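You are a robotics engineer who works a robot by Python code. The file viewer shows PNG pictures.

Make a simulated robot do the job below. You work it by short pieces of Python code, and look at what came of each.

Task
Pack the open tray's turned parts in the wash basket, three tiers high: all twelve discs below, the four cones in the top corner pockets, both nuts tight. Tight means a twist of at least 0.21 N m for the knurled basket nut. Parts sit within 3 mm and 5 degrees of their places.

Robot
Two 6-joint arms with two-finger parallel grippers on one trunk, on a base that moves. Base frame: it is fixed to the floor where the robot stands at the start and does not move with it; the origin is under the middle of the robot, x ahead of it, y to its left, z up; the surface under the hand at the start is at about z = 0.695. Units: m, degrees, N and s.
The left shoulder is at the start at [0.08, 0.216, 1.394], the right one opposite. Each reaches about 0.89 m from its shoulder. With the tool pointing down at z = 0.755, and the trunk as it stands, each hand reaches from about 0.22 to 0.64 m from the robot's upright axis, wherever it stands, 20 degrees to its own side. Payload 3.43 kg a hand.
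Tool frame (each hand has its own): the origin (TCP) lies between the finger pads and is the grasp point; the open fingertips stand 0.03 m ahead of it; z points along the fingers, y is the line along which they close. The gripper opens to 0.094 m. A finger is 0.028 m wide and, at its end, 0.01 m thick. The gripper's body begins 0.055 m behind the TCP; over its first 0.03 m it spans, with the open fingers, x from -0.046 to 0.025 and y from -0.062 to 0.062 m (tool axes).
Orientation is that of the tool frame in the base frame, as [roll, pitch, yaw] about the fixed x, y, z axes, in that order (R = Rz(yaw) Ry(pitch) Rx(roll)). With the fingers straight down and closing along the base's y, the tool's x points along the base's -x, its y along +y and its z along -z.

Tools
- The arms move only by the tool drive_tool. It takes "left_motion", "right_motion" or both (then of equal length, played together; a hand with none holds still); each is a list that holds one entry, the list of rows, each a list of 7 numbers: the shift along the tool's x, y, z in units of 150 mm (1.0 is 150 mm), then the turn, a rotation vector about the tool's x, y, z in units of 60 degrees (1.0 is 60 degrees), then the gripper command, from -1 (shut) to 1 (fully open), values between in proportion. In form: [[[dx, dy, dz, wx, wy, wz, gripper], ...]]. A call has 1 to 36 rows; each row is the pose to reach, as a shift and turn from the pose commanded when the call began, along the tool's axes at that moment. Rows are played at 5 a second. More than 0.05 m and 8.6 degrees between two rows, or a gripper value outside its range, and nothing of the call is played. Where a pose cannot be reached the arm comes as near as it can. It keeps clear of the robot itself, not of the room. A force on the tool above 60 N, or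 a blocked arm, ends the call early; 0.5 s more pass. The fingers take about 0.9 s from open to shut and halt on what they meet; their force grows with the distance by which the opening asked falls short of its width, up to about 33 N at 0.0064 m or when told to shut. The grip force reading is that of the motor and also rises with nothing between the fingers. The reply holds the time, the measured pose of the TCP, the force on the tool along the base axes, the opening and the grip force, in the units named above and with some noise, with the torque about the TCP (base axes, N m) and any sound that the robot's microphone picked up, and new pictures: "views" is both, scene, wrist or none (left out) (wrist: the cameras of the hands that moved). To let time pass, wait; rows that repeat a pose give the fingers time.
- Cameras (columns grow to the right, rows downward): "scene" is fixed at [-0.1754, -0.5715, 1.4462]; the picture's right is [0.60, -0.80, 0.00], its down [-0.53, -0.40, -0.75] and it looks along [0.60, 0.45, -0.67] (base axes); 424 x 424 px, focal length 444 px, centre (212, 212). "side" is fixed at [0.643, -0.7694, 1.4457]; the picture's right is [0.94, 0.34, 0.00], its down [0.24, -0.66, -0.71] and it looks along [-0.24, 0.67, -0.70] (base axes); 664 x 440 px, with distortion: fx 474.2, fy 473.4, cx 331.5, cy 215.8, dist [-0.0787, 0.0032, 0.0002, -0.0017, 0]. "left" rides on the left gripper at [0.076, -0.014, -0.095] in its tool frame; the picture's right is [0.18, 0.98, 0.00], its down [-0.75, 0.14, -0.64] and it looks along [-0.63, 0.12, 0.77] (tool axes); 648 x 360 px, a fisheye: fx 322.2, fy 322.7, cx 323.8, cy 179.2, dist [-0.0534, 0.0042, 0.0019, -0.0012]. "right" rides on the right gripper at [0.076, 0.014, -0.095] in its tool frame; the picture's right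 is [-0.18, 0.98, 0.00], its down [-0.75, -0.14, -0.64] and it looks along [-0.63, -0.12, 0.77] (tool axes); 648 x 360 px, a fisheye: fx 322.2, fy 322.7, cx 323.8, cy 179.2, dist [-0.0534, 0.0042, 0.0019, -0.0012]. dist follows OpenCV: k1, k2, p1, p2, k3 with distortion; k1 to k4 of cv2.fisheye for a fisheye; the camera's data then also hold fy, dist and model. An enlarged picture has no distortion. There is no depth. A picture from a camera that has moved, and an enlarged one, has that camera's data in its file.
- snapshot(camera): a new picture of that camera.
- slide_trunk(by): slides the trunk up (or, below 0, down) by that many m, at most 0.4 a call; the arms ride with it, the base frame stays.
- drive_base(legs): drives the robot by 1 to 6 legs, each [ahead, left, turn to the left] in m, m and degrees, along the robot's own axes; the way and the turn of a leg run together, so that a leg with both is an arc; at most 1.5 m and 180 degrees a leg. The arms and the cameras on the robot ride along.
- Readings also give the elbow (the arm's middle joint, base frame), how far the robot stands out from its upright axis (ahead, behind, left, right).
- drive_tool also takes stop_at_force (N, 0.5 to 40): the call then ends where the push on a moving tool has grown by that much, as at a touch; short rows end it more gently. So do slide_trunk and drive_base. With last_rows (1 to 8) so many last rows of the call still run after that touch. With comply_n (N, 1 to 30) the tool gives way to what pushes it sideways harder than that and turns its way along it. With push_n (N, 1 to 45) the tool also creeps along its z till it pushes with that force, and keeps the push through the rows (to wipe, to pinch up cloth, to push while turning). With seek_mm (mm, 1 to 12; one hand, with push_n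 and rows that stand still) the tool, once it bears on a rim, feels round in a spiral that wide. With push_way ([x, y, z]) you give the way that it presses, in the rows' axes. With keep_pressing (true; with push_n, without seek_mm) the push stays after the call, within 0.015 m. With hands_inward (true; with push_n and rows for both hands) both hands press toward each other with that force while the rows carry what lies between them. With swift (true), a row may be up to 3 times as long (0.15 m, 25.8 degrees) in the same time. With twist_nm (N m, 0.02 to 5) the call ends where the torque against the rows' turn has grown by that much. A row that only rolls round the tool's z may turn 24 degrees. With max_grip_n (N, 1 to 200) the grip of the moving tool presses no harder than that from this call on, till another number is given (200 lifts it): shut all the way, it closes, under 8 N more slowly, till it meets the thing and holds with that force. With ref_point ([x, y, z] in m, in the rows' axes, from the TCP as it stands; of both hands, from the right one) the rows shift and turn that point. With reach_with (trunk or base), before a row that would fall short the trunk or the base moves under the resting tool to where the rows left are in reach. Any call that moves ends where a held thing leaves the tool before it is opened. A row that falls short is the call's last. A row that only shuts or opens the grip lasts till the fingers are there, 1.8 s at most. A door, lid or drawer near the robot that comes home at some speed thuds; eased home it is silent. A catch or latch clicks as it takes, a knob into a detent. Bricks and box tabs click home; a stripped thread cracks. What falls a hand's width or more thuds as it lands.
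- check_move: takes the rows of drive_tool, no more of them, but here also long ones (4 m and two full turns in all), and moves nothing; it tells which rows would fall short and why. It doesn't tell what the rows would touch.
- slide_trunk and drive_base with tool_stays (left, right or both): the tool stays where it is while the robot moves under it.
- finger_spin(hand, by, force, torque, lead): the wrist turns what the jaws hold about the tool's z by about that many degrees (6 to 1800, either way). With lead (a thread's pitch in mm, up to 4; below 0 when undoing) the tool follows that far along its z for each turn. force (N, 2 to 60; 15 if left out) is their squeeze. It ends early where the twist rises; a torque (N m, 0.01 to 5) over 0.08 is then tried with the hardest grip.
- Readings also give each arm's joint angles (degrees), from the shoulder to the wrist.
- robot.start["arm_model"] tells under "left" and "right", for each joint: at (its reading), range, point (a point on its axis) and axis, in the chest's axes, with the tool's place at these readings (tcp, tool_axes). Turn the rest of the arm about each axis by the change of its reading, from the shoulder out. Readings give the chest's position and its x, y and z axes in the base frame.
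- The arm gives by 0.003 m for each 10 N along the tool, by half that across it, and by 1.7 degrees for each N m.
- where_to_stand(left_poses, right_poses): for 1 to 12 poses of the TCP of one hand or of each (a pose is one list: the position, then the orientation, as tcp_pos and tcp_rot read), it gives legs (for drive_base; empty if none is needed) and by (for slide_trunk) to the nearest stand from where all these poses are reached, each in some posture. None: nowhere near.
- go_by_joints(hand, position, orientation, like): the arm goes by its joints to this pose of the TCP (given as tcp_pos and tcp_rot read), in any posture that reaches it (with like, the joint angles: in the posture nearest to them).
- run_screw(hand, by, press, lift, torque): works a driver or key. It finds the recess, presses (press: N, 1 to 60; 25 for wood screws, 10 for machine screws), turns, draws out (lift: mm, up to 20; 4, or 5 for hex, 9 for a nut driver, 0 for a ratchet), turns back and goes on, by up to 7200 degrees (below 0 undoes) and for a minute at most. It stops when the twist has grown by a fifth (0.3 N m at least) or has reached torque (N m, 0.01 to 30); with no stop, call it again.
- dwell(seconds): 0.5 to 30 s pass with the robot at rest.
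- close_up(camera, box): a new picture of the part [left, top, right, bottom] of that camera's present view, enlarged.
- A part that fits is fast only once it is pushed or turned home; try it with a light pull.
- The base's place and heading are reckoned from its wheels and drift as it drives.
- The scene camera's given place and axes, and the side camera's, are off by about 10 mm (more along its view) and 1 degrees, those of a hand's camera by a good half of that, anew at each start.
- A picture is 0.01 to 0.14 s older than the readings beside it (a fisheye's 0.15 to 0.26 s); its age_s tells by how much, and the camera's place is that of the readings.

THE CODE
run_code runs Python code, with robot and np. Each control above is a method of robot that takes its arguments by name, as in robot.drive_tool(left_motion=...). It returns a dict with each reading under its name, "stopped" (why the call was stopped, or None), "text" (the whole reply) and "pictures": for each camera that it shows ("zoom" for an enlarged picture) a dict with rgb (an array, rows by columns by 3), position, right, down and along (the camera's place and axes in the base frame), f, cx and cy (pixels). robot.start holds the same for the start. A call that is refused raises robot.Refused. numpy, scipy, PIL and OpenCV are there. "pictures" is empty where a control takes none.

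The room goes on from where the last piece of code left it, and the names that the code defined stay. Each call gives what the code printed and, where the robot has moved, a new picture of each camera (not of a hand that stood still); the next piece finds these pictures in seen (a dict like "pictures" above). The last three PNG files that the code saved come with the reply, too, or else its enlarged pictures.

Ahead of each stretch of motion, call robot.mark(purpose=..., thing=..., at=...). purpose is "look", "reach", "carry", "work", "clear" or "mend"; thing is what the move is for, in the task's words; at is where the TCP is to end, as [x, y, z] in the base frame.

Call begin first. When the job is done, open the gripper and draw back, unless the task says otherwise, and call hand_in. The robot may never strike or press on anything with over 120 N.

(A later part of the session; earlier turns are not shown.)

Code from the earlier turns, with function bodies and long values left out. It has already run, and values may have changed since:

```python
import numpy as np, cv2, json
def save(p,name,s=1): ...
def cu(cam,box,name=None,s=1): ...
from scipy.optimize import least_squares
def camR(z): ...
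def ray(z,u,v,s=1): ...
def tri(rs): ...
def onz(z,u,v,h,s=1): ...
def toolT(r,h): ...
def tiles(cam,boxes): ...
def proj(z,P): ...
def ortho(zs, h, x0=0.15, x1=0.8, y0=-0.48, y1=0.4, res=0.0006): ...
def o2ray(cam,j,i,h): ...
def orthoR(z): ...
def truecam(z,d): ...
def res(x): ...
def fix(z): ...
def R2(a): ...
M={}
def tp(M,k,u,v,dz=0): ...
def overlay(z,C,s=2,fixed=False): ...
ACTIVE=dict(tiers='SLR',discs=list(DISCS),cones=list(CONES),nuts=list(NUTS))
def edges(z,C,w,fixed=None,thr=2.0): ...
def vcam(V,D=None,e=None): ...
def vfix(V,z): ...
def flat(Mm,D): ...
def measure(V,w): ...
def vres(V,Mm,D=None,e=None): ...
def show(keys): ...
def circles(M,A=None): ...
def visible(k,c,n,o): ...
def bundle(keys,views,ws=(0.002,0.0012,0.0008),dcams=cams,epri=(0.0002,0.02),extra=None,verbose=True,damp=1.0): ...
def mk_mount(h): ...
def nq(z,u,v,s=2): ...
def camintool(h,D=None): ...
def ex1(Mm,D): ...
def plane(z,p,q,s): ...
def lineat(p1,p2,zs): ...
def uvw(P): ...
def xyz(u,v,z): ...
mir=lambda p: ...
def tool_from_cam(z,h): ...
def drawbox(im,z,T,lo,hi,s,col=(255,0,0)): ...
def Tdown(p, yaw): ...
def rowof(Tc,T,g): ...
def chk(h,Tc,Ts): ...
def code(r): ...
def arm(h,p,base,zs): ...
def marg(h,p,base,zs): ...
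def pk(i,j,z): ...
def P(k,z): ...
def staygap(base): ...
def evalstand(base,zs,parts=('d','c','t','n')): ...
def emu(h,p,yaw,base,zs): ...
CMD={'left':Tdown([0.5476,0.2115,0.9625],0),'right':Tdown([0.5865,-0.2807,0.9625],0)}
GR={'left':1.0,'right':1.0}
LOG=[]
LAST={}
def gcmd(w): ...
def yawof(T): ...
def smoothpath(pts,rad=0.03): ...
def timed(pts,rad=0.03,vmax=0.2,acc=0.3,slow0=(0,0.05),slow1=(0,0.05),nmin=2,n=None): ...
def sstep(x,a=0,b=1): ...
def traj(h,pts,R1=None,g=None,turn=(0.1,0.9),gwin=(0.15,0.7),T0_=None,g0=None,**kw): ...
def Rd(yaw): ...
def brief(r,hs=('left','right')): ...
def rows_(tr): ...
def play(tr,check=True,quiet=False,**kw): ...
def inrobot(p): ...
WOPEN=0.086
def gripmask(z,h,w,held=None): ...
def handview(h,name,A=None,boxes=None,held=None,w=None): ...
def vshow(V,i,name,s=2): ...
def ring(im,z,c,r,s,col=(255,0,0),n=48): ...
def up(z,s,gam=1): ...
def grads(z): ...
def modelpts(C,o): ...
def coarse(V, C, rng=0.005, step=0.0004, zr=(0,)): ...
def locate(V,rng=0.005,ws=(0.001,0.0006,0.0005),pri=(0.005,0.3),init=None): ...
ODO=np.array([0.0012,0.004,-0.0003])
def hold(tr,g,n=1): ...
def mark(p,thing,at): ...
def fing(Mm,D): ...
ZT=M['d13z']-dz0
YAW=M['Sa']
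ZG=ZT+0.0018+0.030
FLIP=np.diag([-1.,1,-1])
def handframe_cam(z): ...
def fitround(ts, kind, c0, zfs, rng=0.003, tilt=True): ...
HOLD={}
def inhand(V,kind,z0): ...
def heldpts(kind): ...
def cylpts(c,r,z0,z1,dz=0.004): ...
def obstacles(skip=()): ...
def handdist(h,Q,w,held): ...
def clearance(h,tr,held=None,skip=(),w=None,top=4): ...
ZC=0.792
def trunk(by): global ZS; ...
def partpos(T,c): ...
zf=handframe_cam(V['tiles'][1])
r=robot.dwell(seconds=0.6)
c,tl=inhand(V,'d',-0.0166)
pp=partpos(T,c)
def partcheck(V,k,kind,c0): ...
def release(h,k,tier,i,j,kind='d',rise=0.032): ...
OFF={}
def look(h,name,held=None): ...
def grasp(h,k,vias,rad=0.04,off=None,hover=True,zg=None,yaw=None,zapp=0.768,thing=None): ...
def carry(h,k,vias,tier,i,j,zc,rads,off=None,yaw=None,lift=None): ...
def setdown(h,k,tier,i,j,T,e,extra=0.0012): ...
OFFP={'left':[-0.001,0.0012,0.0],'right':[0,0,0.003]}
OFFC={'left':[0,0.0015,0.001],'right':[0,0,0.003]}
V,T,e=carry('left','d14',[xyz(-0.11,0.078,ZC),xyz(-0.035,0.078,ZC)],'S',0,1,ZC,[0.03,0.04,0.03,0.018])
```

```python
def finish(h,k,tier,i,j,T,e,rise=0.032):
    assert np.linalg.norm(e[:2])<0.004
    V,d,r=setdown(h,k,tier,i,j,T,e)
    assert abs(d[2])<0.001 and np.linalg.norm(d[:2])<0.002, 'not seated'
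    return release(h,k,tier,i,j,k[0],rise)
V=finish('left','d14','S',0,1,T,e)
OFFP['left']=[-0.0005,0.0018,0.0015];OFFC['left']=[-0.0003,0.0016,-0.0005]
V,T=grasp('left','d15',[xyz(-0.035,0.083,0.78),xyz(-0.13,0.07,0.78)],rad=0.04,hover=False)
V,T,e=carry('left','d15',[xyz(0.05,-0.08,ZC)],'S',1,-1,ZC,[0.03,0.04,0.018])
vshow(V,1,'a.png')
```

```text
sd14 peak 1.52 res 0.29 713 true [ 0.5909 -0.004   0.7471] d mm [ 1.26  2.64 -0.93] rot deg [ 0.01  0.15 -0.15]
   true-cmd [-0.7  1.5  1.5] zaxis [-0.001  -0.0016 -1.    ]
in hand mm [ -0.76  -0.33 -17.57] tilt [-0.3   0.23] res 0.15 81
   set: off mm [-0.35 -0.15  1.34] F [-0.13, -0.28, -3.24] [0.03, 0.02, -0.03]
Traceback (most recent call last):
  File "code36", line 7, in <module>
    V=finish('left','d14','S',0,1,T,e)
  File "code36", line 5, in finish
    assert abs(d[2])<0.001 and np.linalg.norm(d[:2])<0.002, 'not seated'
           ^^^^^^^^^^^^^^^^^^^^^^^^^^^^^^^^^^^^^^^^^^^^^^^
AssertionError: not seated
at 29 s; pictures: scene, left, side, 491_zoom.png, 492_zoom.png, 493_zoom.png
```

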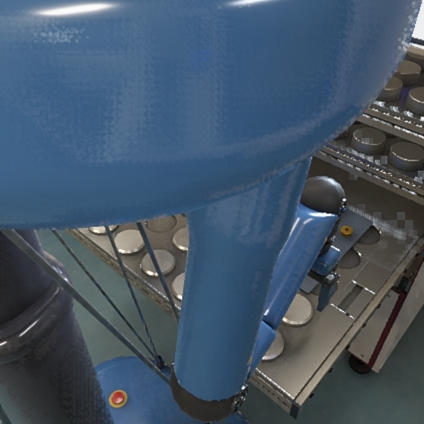

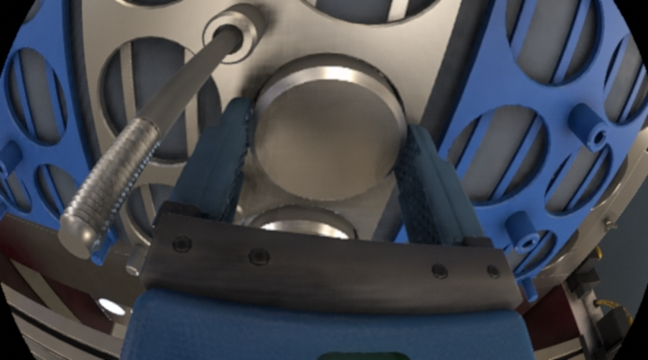

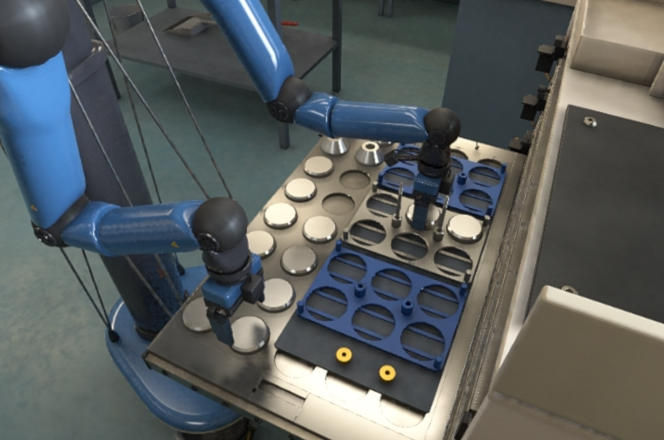

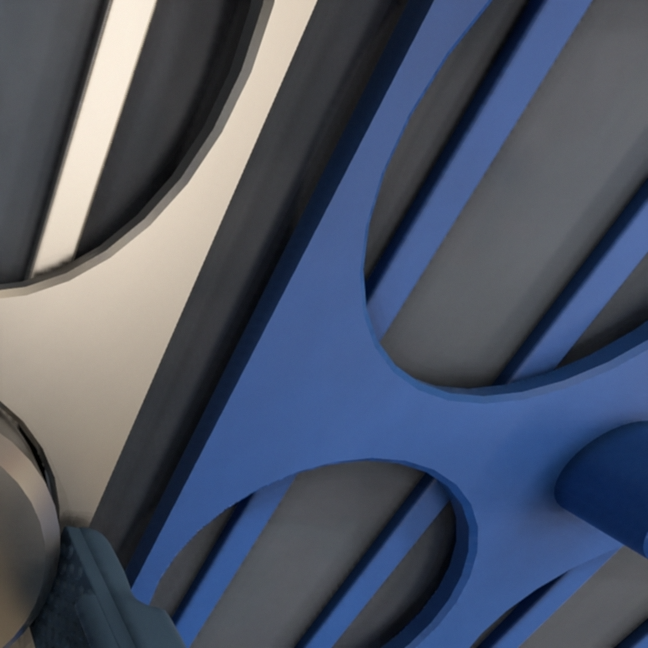

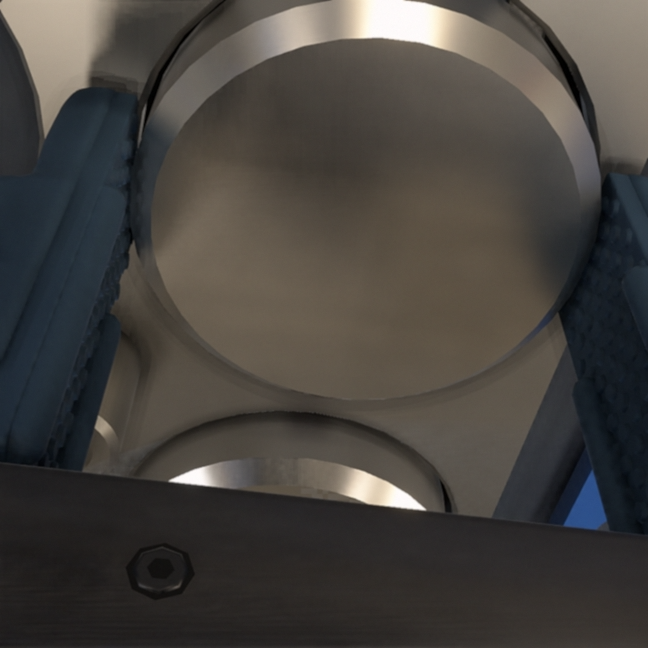

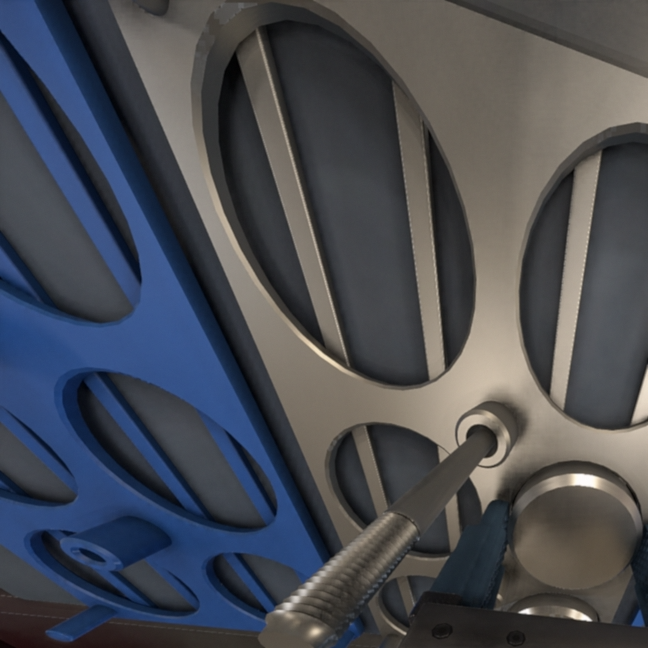

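```python
def nudge(h,d,**kw):
    T_=CMD[h].copy();T_[:3,3]+=d;return play({h:[(T_,GR[h])]*2},quiet=True,**kw)
def finish(h,k,tier,i,j,T,e,rise=0.032,extra=0.003):
    assert np.linalg.norm(e[:2])<0.004
    V,d,r=setdown(h,k,tier,i,j,T,e,extra)
    assert abs(d[2])<0.0012 and np.linalg.norm(d[:2])<0.002, 'not seated'
    return release(h,k,tier,i,j,k[0],rise)
r=nudge('left',[0,0,-0.002]);print(r.get('left_mean force'))
V=release('left','d14','S',0,1)
OFFP['left']=[-0.0005,0.0018,0.0015];OFFC['left']=[-0.0003,0.0016,-0.0005]
V,T=grasp('left','d15',[xyz(-0.035,0.083,0.78),xyz(-0.13,0.07,0.78)],rad=0.04,hover=False)
V,T,e=carry('left','d15',[xyz(0.05,-0.08,ZC)],'S',1,-1,ZC,[0.03,0.04,0.018])
vshow(V,1,'a.png')
```

```text
None
rd14 peak 1.65 res 0.27 928 true [ 0.5908 -0.005   0.7782] d mm [0.01 3.46 0.29] rot deg [-0.   -0.06 -0.13]
SEAT d14: off mm [-0.11 -0.38 -0.08] tilt [0.06 0.03] res 0.15 70 | true-cmd [-0.8  0.5  2.7] F [-0.6, 0.1, 0.6]
rows 16 clear: d15 3.3@14, d16 4.5@14, rod-1 7.6@2, Spost-11 9.1@8
   grip w 0.075 F [0.03, 0.18, 0.4] [-0.02, 0.0, 0.01]
gd15 peak 2.41 res 0.19 393 true [ 0.3804 -0.1066  0.7265] d mm [ 1.41  4.34 -0.03] rot deg [ 0.03 -0.02 -0.2 ]
   true-cmd [-1.1  1.2  1.2] zaxis [ 0.     0.001 -1.   ]
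in hand mm [  0.63  -0.32 -18.39] tilt [-0.13  0.11] res 0.18 85
rows 16 clear: Splate 5.8@15, Spost1-1 7.3@15, rod1 9.8@12, d16 10.0@0
   held w 0.075 F [0.08, 0.12, -3.38]
pd15 peak 1.69 res 0.25 567 true [ 0.6738 -0.108   0.7602] d mm [ 0.62  2.55 -0.7 ] rot deg [ 0.02  0.07 -0.18]
   true-cmd [-1.2  1.5  1.7] zaxis [-0.0013  0.0014 -1.    ]
in hand mm [  0.68  -0.32 -18.37] tilt [-0.17  0.13] res 0.18 86
   corr mm [0.84 0.1 ]
at 40 s; pictures: scene, left, side, a.png
```

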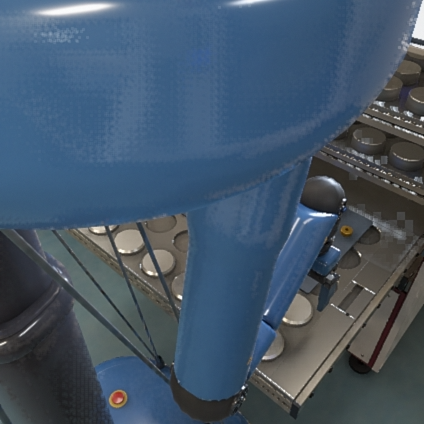

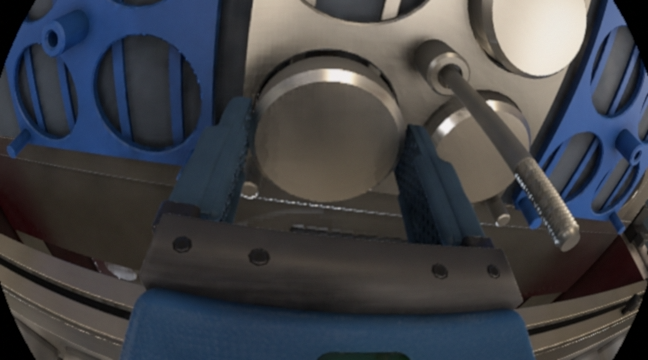

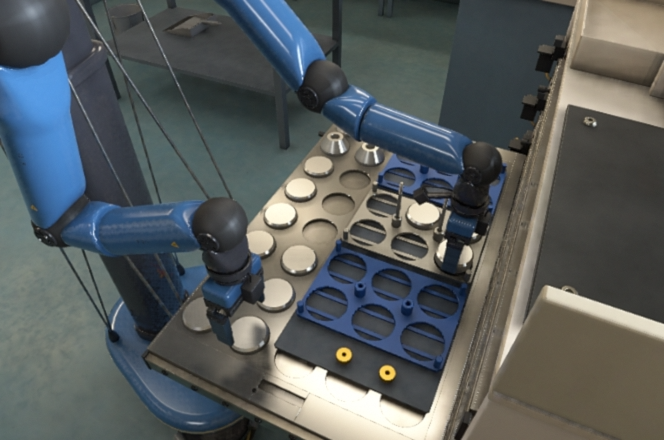

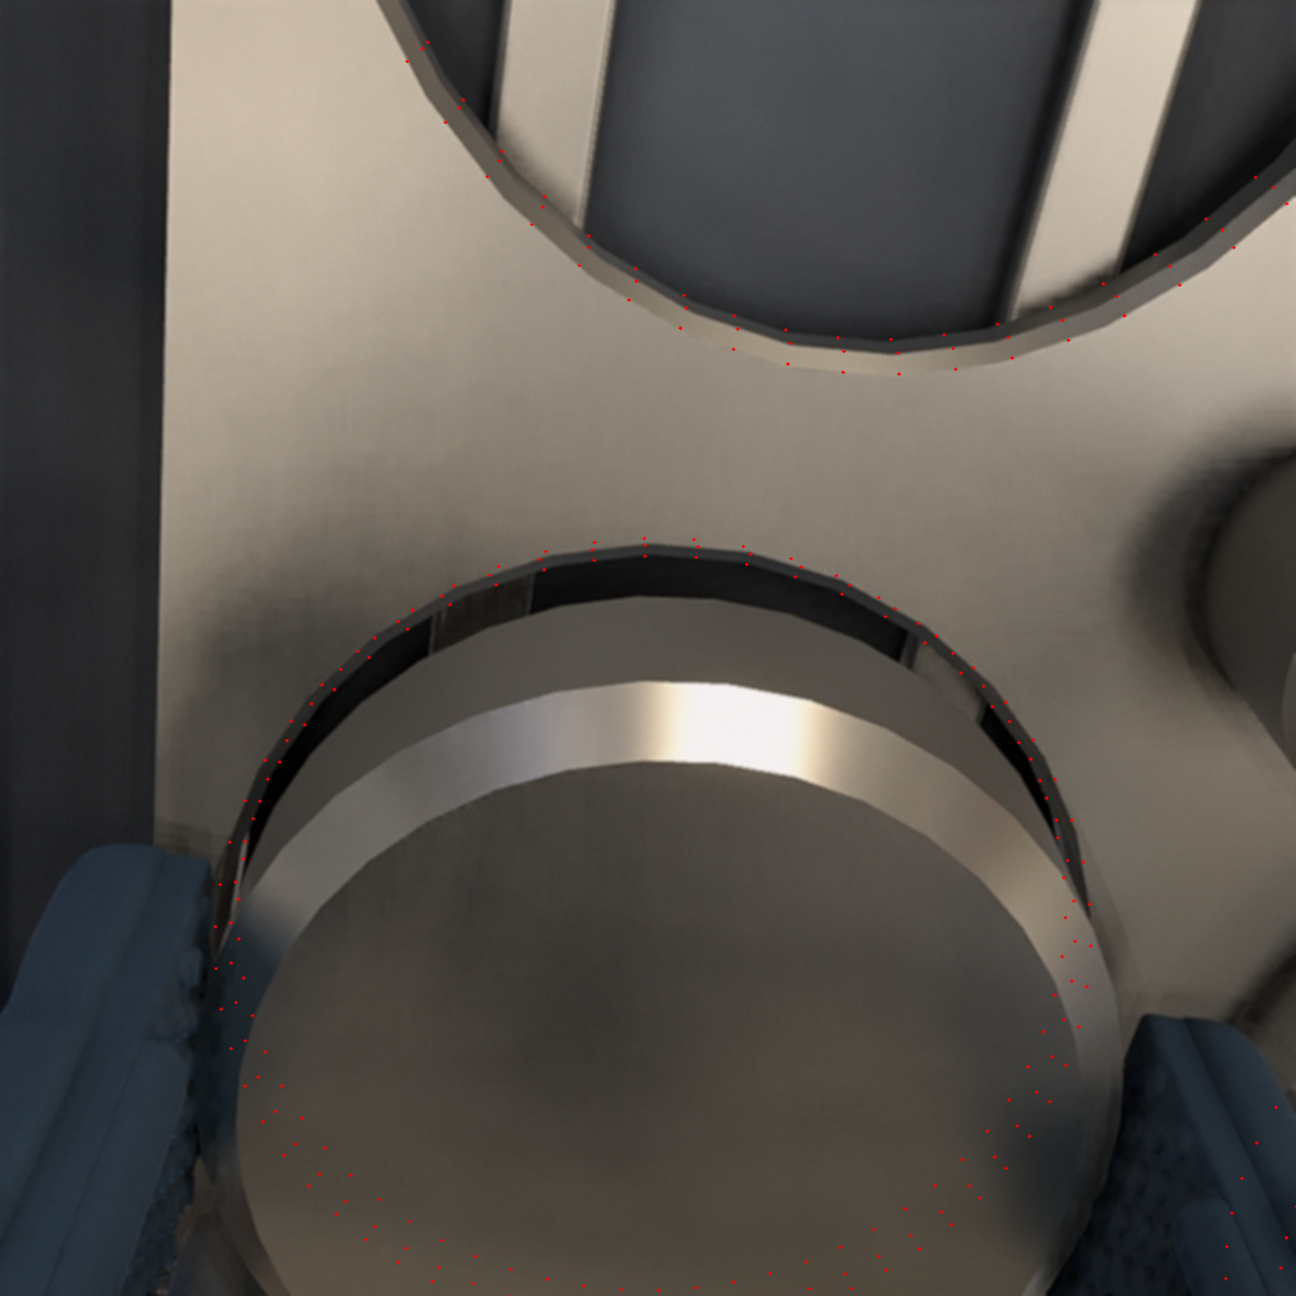

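```python
OFFZ={'left':0.0028,'right':0.005}
def setdown(h,k,tier,i,j,T,e,extra=0):
    kind=k[0];c=HOLD[h];top=M[tier+'z']+(0.0157 if kind=='d' else 0.0388)
    p0=CMD[h][:3,3].copy();p1=p0+[e[0],e[1],0];z=top-c[2]-OFFZ[h]
    tr=traj(h,[p1+[0,0,-0.003],[p1[0],p1[1],z]],rad=0.003,vmax=0.02)
    r=play({h:hold(tr,-1,2)},quiet=True,stop_at_force=8)
    V,T=look(h,'s'+k,kind);c,tl=inhand(V,kind,c[2]);ctr=np.array(tp(M,tier,i*M['px'],j*M['py']/2));ctr[2]=top
    d=partpos(T,c)-ctr;print('   set: off mm',np.round(d*1000,2),'F',r.get(h+'_mean force'),r[h+'_ft_torque']);return V,d,r
V=finish('left','d15','S',1,-1,T,e)
p=P('d03',0.772)-OFFP['left'];mark('reach','disc',p)
tr=traj('left',[xyz(0.062,-0.083,0.78),xyz(-0.12,-0.083,0.78),p],rad=[0.03,0.05]);assert clearance('left',tr)>0.004
play({'left':tr},quiet=True)
V,T=look('right','w18')
OFFP['right']=OFF['right'].copy();OFFC['right']=OFF['right']-[0,0,0.0015]
p=P('d18',ZG)-OFFP['right'];mark('reach','disc',P('d18',ZG))
tr=traj('right',[[p[0],p[1],0.762],[p[0],p[1],0.7445]],Rd(YAW),rad=0.015,vmax=0.08);assert clearance('right',tr)>0.003
play({'right':hold(tr,gcmd(WOPEN),2)},quiet=True);V,T=look('right','h18');vshow(V,1,'a.png')
```

```text
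sd15 peak 1.61 res 0.29 537 true [ 0.6751 -0.1078  0.7464] d mm [ 0.83  2.25 -0.9 ] rot deg [-0.02  0.01 -0.24]
   true-cmd [-0.7  1.5  2.7] zaxis [-0.0002  0.0013 -1.    ]
in hand mm [  0.69  -0.29 -18.32] tilt [ 0.04 -0.06] res 0.18 86
   set: off mm [ 0.49  0.04 -0.09] F [0.18, -0.04, 0.27] [-0.01, 0.08, 0.01]
rd15 peak 1.75 res 0.28 597 true [ 0.6746 -0.1077  0.7771] d mm [ 1.26  3.47 -1.  ] rot deg [ 0.09  0.04 -0.18]
SEAT d15: off mm [ 0.44  0.03 -0.15] tilt [-0.06 -0.01] res 0.17 68 | true-cmd [-1.3  1.6  1.4] F [0.3, 0.6, 0.5]
rows 18 clear: rod1 10.0@2, Spost-1-1 11.2@10, Rpost-11 11.6@9, Shub1 14.0@2
w18 peak 1.78 res 0.22 893 true [ 0.3521 -0.4053  0.7895] d mm [-0.05  5.89 -0.53] rot deg [ 0.05  0.04 -0.13]
   true-cmd [-0.5  0.3  2. ] zaxis [-0.0002 -0.0034 -1.    ]
rows 4 clear: d18 10.6@3, d17 12.1@3, Rplate 45.5@3, Rpost-1-1 48.0@3
h18 peak 2.15 res 0.25 593 true [ 0.3505 -0.3964  0.7473] d mm [-0.09  5.35  0.05] rot deg [-0.12  0.04 -0.07]
   true-cmd [-1.3  2.1  2.8] zaxis [-0.0029 -0.0049 -1.    ]
at 49 s; pictures: scene, right, left, side, a.png
```

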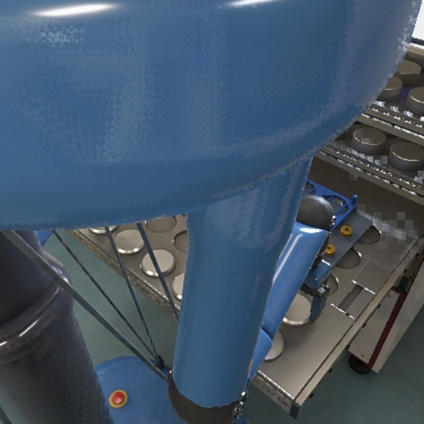

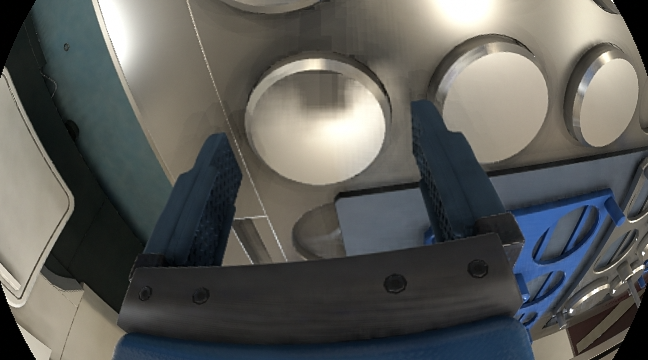

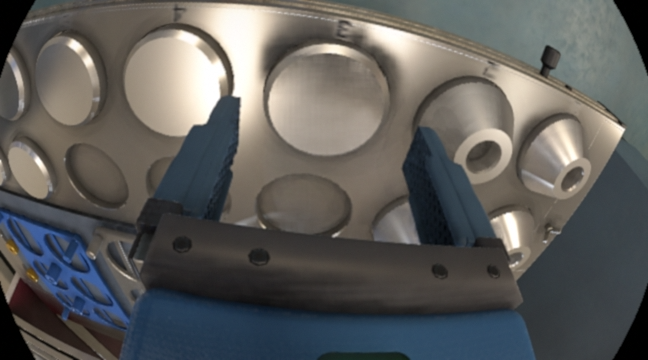

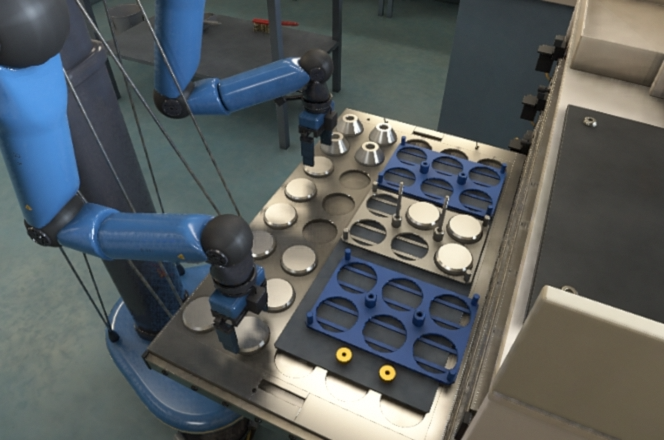

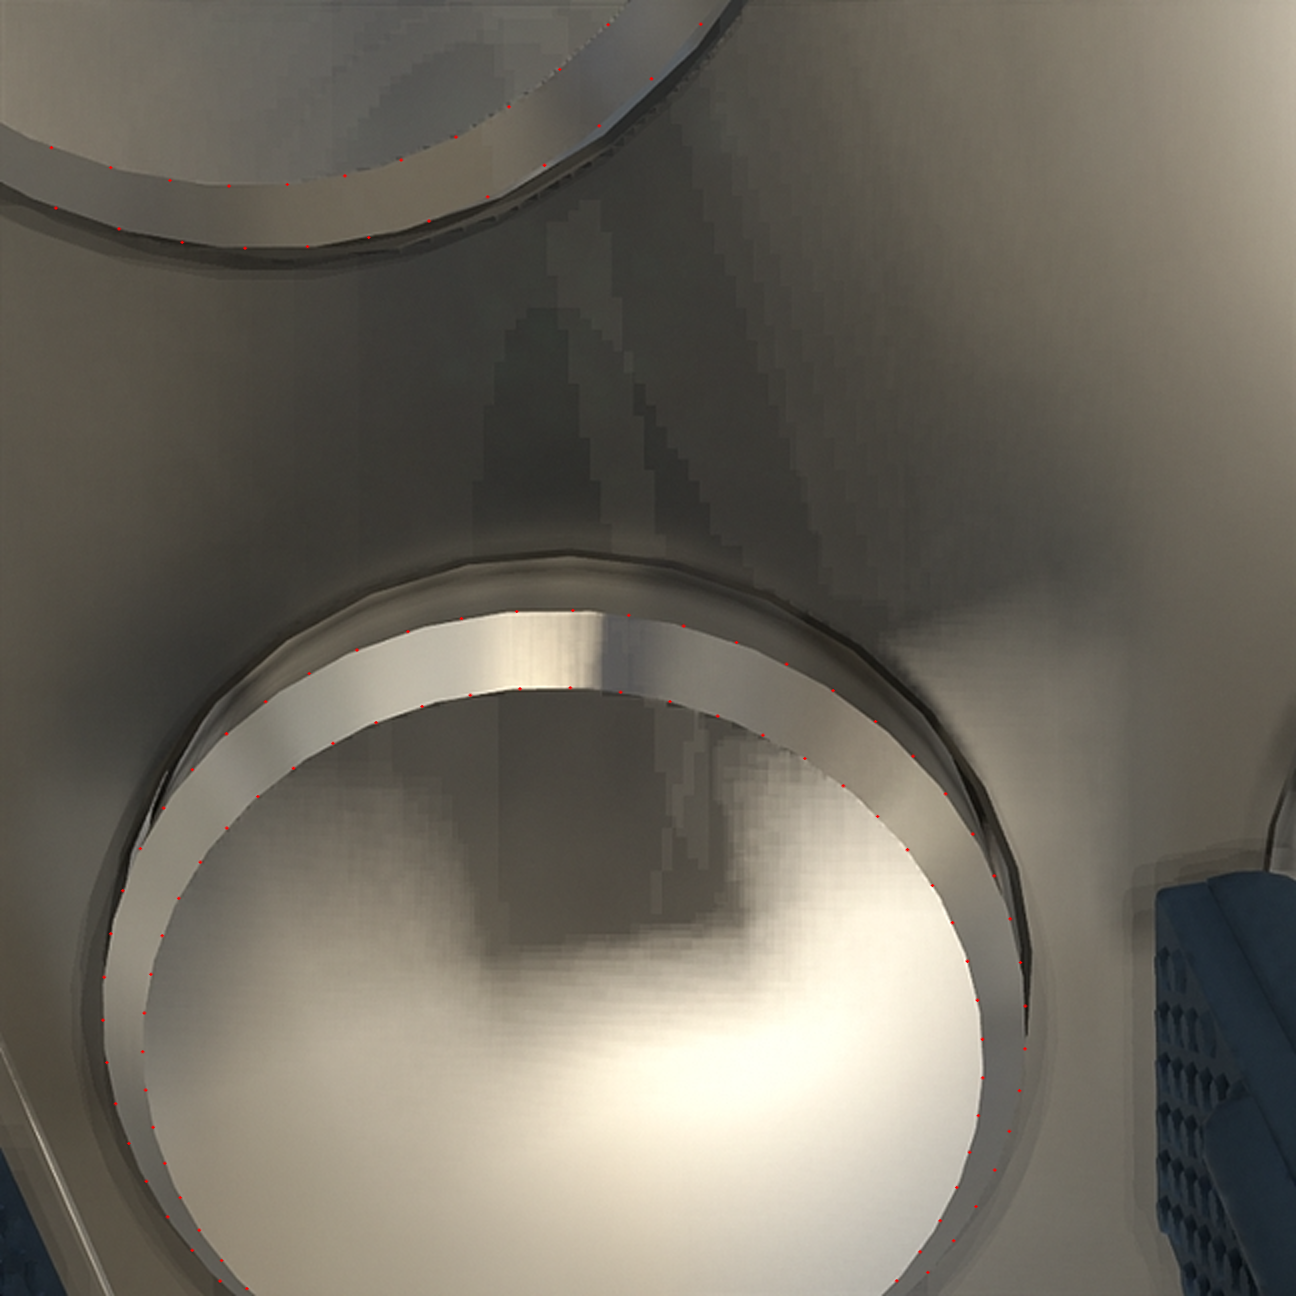

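```python
q1=cu('side',[270,200,500,400]);q1['cam']='side';save(overlay(q1,circles(M),2),'a.png')
q2=cu('right',[400,100,648,330]);q2['cam']='right';save(up(q2,2,0.8),'b.png')
q3=cu('left',[0,120,200,330]);q3['cam']='left';save(up(q3,2,0.8),'c.png')
for r in LOG[-6:]:
    print(r['time'],r['stopped'],r['left_tcp_pos'],r['left_force'],r['right_force'],[ (k,r[k]) for k in r if k not in robot.start and 'allow' not in k])
```

```text
36.3 None [0.3798, -0.1112, 0.7265] [0.1, 0.1, 0.7] [-0.5, 0.8, 0.7] [('left_mean force', [0.03, 0.18, 0.4]), ('right_mean force', [-0.02, 0.03, 0.04])]
40.0 None [0.6728, -0.1128, 0.7603] [0.2, -0.3, -3.6] [0.7, -0.2, 0.8] [('left_mean force', [0.08, 0.12, -3.38]), ('right_mean force', [-0.24, 0.13, 0.11])]
41.4 None [0.6747, -0.1128, 0.7461] [0.4, -0.8, 1.5] [0.6, 0.3, -1.0] [('left_mean force', [0.18, -0.04, 0.27]), ('right_mean force', [-0.08, -0.34, 0.27])]
43.4 None [0.6739, -0.1116, 0.777] [0.3, 0.6, 0.5] [-0.8, 0.3, 0.8] [('left_mean force', [0.23, 0.01, 0.33]), ('right_mean force', [-0.07, 0.27, -0.05])]
47.4 None [0.2975, 0.0928, 0.7705] [0.2, 0.1, 0.3] [-0.1, -0.1, 0.3] []
48.7 None [0.2993, 0.0938, 0.7708] [0.9, -1.1, -0.5] [-0.3, -0.1, 0.3] [('left_mean force', [0.13, 0.47, -0.21]), ('right_mean force', [0.37, 0.11, -0.39])]
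at 49 s; pictures: a.png, b.png, c.png
```

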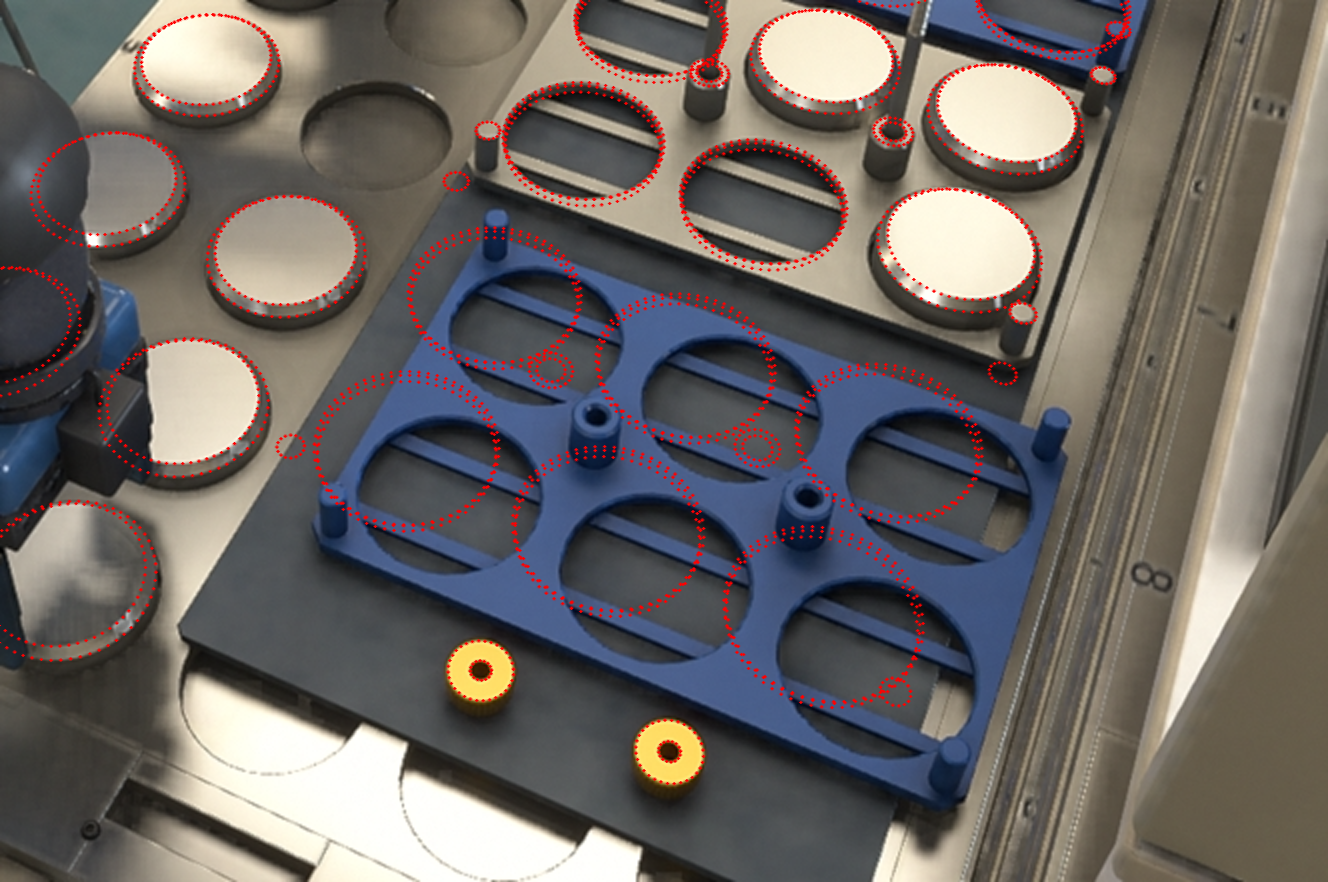

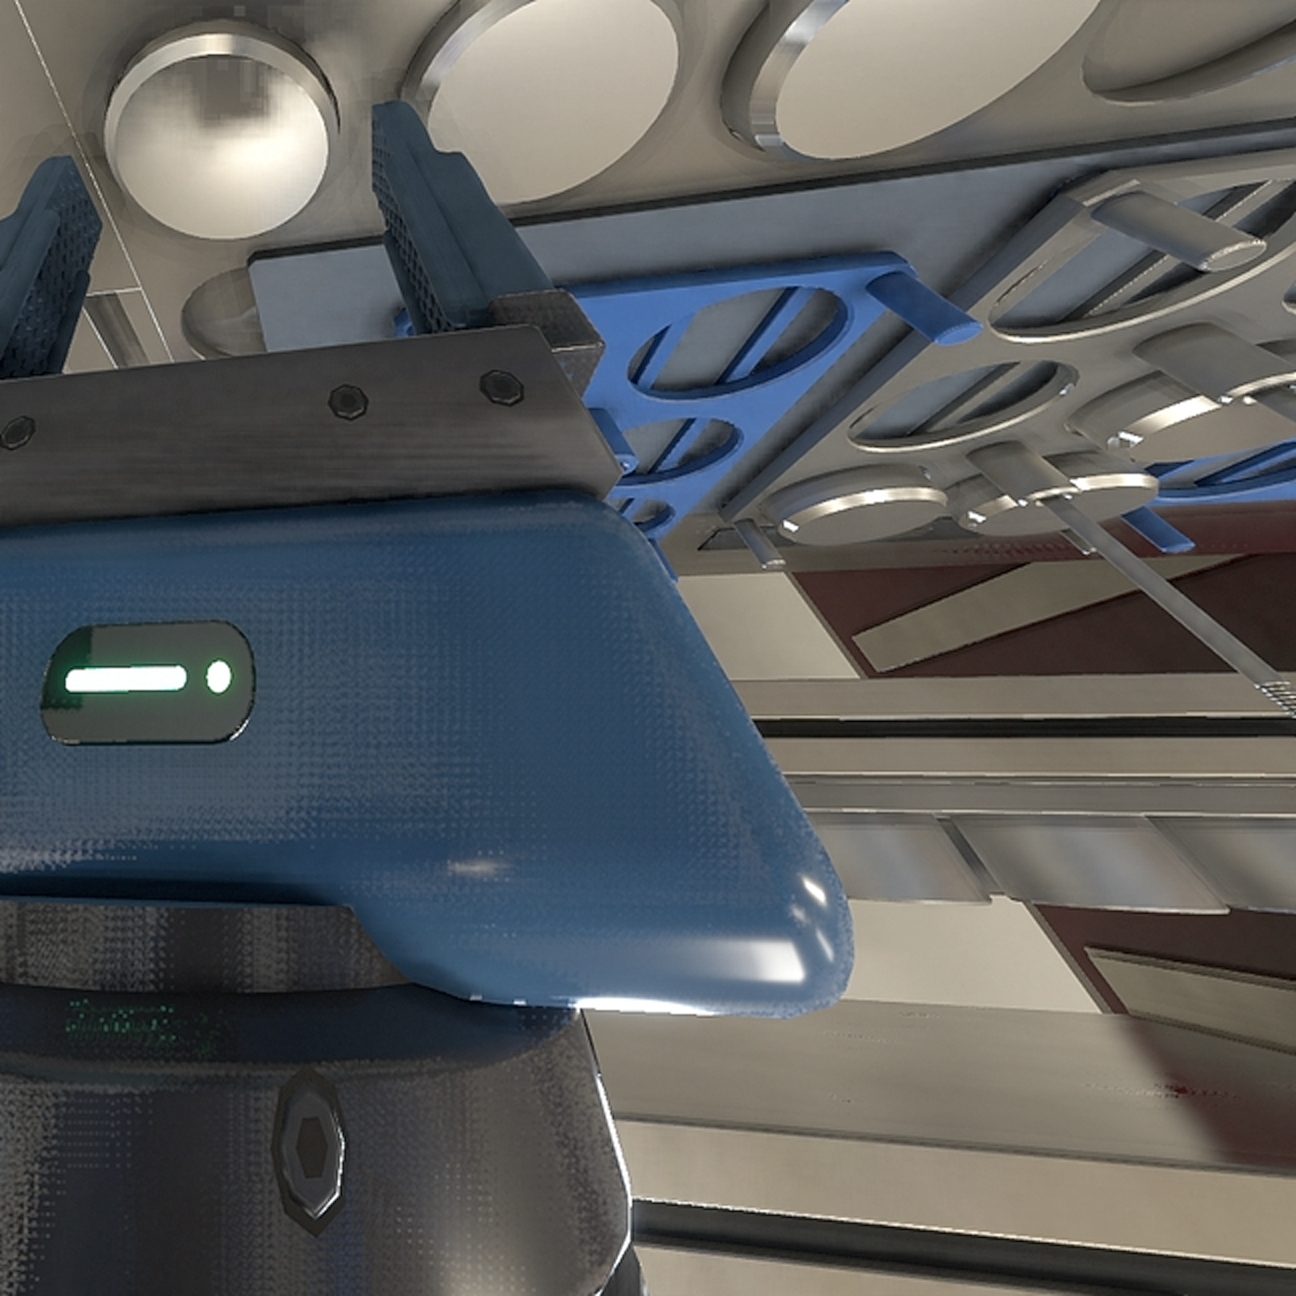

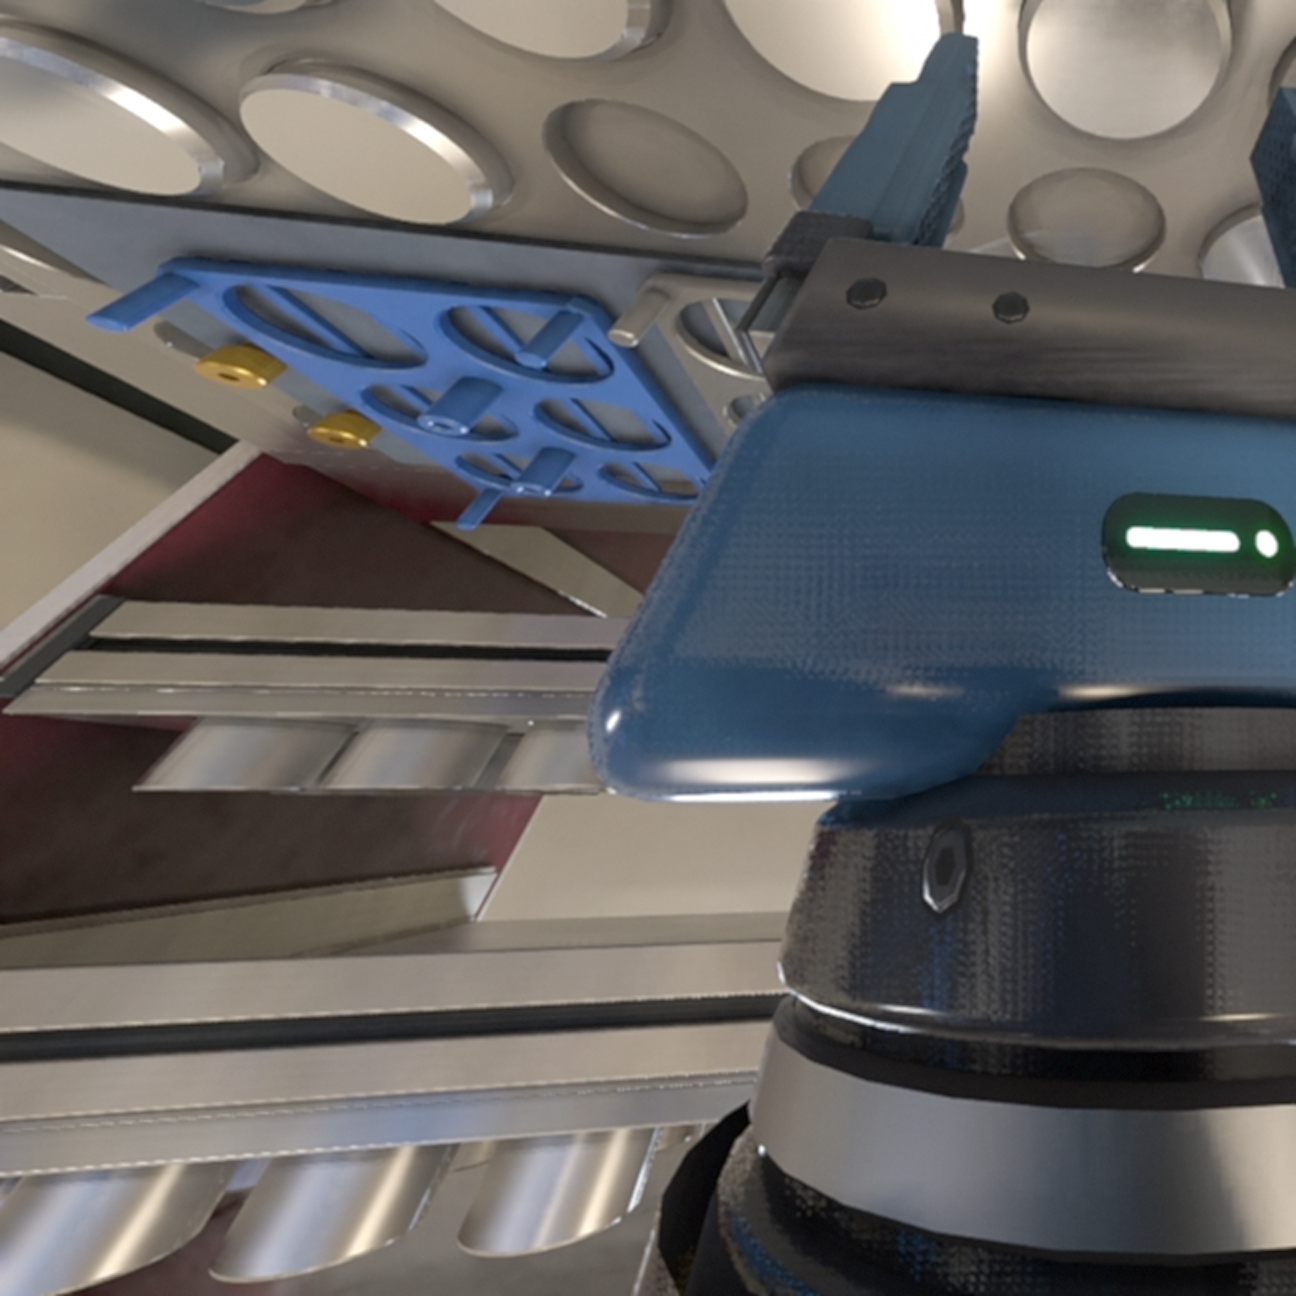

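```python
def sideview(name,boxes,A=None,cam='side'):
    return dict(cam=cam,tiles=tiles(cam,boxes),A=A or {k:(list(v) if not isinstance(v,str) else v) for k,v in ACTIVE.items()},e=np.zeros(6),name=name)
def only(t): return dict(tiers=t if isinstance(t,list) else [t],discs=[],cones=[],nuts=[],rods=(),full=list(ACTIVE['full']))
def refit_tier(k,views,guess=(0,0),rng=0.006,yaws=(-0.04,-0.02,0,0.02,0.04),fitz=True):
    M[k+'x']+=guess[0];M[k+'y']+=guess[1];a0=M[k+'a'];best=None
    Vs_=[dict(V,A=only(k)) for V in views]
    for da in yaws:
        M[k+'a']=a0+da;s,q=coarse(Vs_[0],circles(M,Vs_[0]['A']),rng,0.0006)
        if best is None or q>best[0]: best=(q,s,da)
    M[k+'a']=a0+best[2];M[k+'x']+=best[1][0];M[k+'y']+=best[1][1]
    for V in Vs_: V['epri']=(1e-6,1e-4);V['e']=V['e'].copy()
    keep=[V['e'].copy() for V in Vs_]
    ks=[k+'x',k+'y',k+'a']+([k+'z'] if fitz else [])
    for w in (0.002,0.001,0.0006):
        for V in Vs_: measure(V,w)
        def f(x):
            Mm=dict(M);Mm.update(zip(ks,x));return np.concatenate([vres(V,Mm) for V in Vs_])
        s=least_squares(f,[M[q] for q in ks],loss='cauchy',f_scale=0.7,x_scale=1e-3);M.update(zip(ks,s.x))
    print('tier',k,'peak %.2f'%best[0],'res %.2f'%np.median(abs(s.fun)),len(s.fun),np.round([M[k+'x'],M[k+'y'],M[k+'z']],4),'yaw %.2f'%np.degrees(M[k+'a']))
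R_old=[M['Rx'],M['Ry'],M['Ra']]
Vs2=sideview('side2',[[290,230,410,310],[370,240,490,320],[290,280,410,360],[370,300,490,380]])
g=onz(fix(q1),595,415,M['Rz']+0.025,2)[:2]-np.array(tp(M,'R',-0.0475,0))[:2];print(g)
refit_tier('R',[Vs2],g)
print(uvw(P('R',0)))
save(overlay(q1,circles(M),2),'a.png')
```

```text
[ 0.0251 -0.0167]
tier R peak 1.75 res 0.20 777 [ 0.5907 -0.2715  0.7124] yaw -5.80
[ 0.0272 -0.2184  0.    ]
at 49 s; pictures: a.png
```

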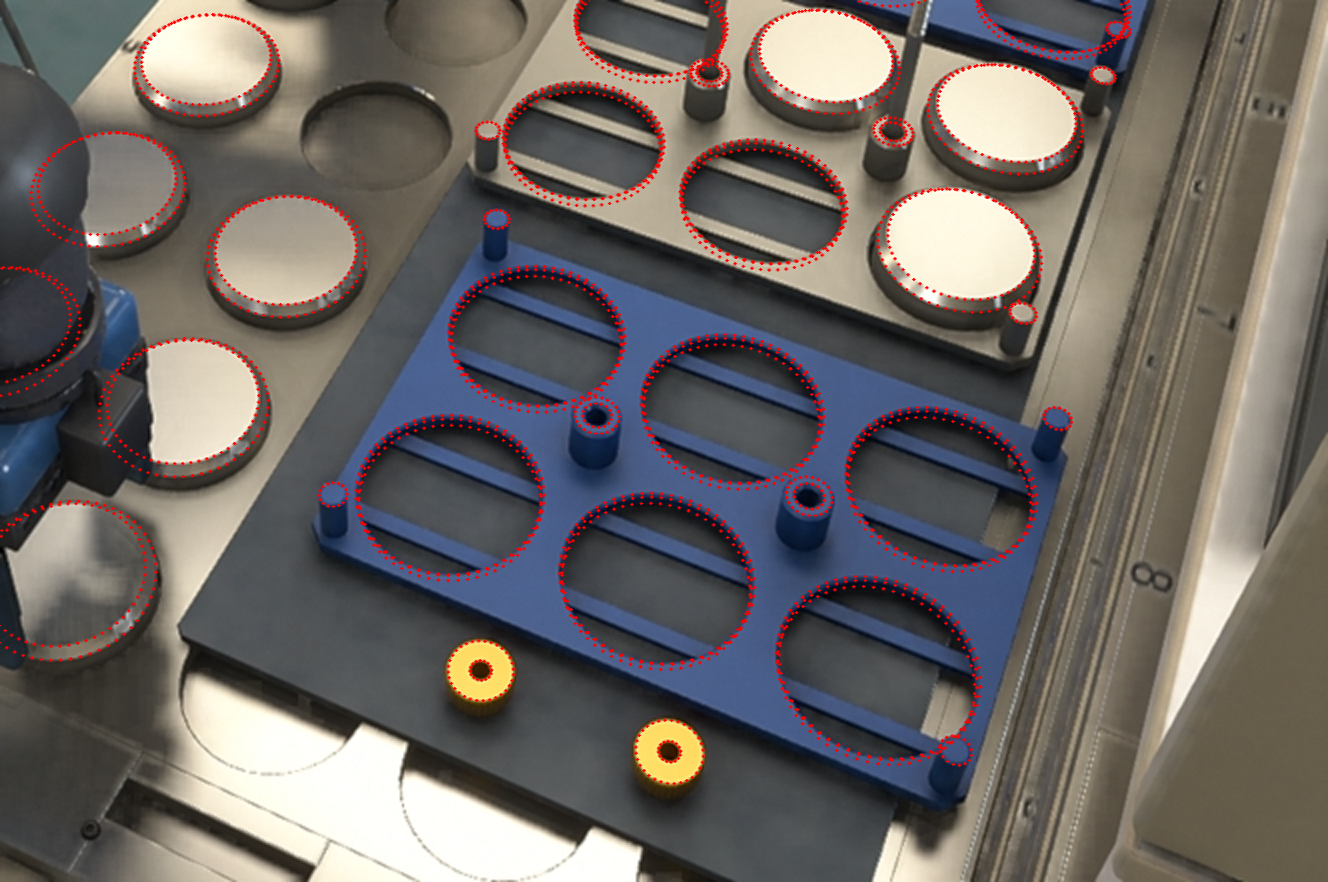

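```python
def gripnow(h,k,zg=None):
    kind=k[0];zg=ZG if zg is None else zg;p=P(k,zg)-OFF[h];z0=CMD[h][2,3];mark('reach',{'d':'disc','c':'cone'}[kind],P(k,zg))
    tr=traj(h,[[p[0],p[1],z0-min(0.3*(z0-p[2]),0.02)],p],Rd(YAW),rad=0.006,vmax=0.06,slow1=(0.012,0.04));assert clearance(h,tr)>0.002
    r=play({h:hold(hold(tr,gcmd(WOPEN),1),-1,2)},quiet=True)
    print('   grip w',r[h+'_width'],'F',r.get(h+'_mean force'),r[h+'_ft_torque'])
    ACTIVE['discs' if kind=='d' else 'cones'].remove(k)
    V,T=look(h,'g'+k,kind);c,tl=inhand(V,kind,M[k+'z']-T[2,3]);HOLD[h]=c
    assert 0.072<r[h+'_width']<0.078 and not r['stopped']
    return V,T
OFF['right']=OFF['right']-[0,0,0.0005]
V,T=gripnow('right','d18')
OFFP['right']=OFF['right'].copy();OFFC['right']=np.array([-0.001,0.001,0.001])
V,T,e=carry('right','d18',[xyz(-0.025,-0.10,ZC)],'S',0,-1,ZC,[0.03,0.04,0.018])
vshow(V,1,'a.png')
```

```text
rows 3 clear: d18 3.0@1, d17 8.4@1, d07 56.8@2, d08 57.2@2
   grip w 0.0749 F [0.07, 1.19, 0.2] [0.02, -0.05, 0.0]
gd18 peak 2.32 res 0.21 344 true [ 0.3517 -0.3995  0.7273] d mm [ 1.09  4.64 -0.5 ] rot deg [-0.05 -0.09 -0.1 ]
   true-cmd [-0.8  0.9  2.6] zaxis [-0.002  -0.0025 -1.    ]
in hand mm [ -0.64   0.14 -18.92] tilt [ 0.18 -0.1 ] res 0.22 81
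rows 18 clear: Splate 4.5@17, d14 10.2@17, Rpost-1-1 13.5@7, d17 14.0@0
   held w 0.0749 F [0.02, 0.06, -2.93]
pd18 peak 1.90 res 0.27 788 true [ 0.5817 -0.1008  0.7576] d mm [-0.13  5.39  0.67] rot deg [ 0.01  0.08 -0.06]
   true-cmd [-0.8 -1.  -0. ] zaxis [-0.0032 -0.0009 -1.    ]
in hand mm [ -0.58   0.12 -18.96] tilt [ 0.24 -0.09] res 0.24 81
   corr mm [-0.21  2.04]
at 55 s; pictures: scene, right, side, a.png
```

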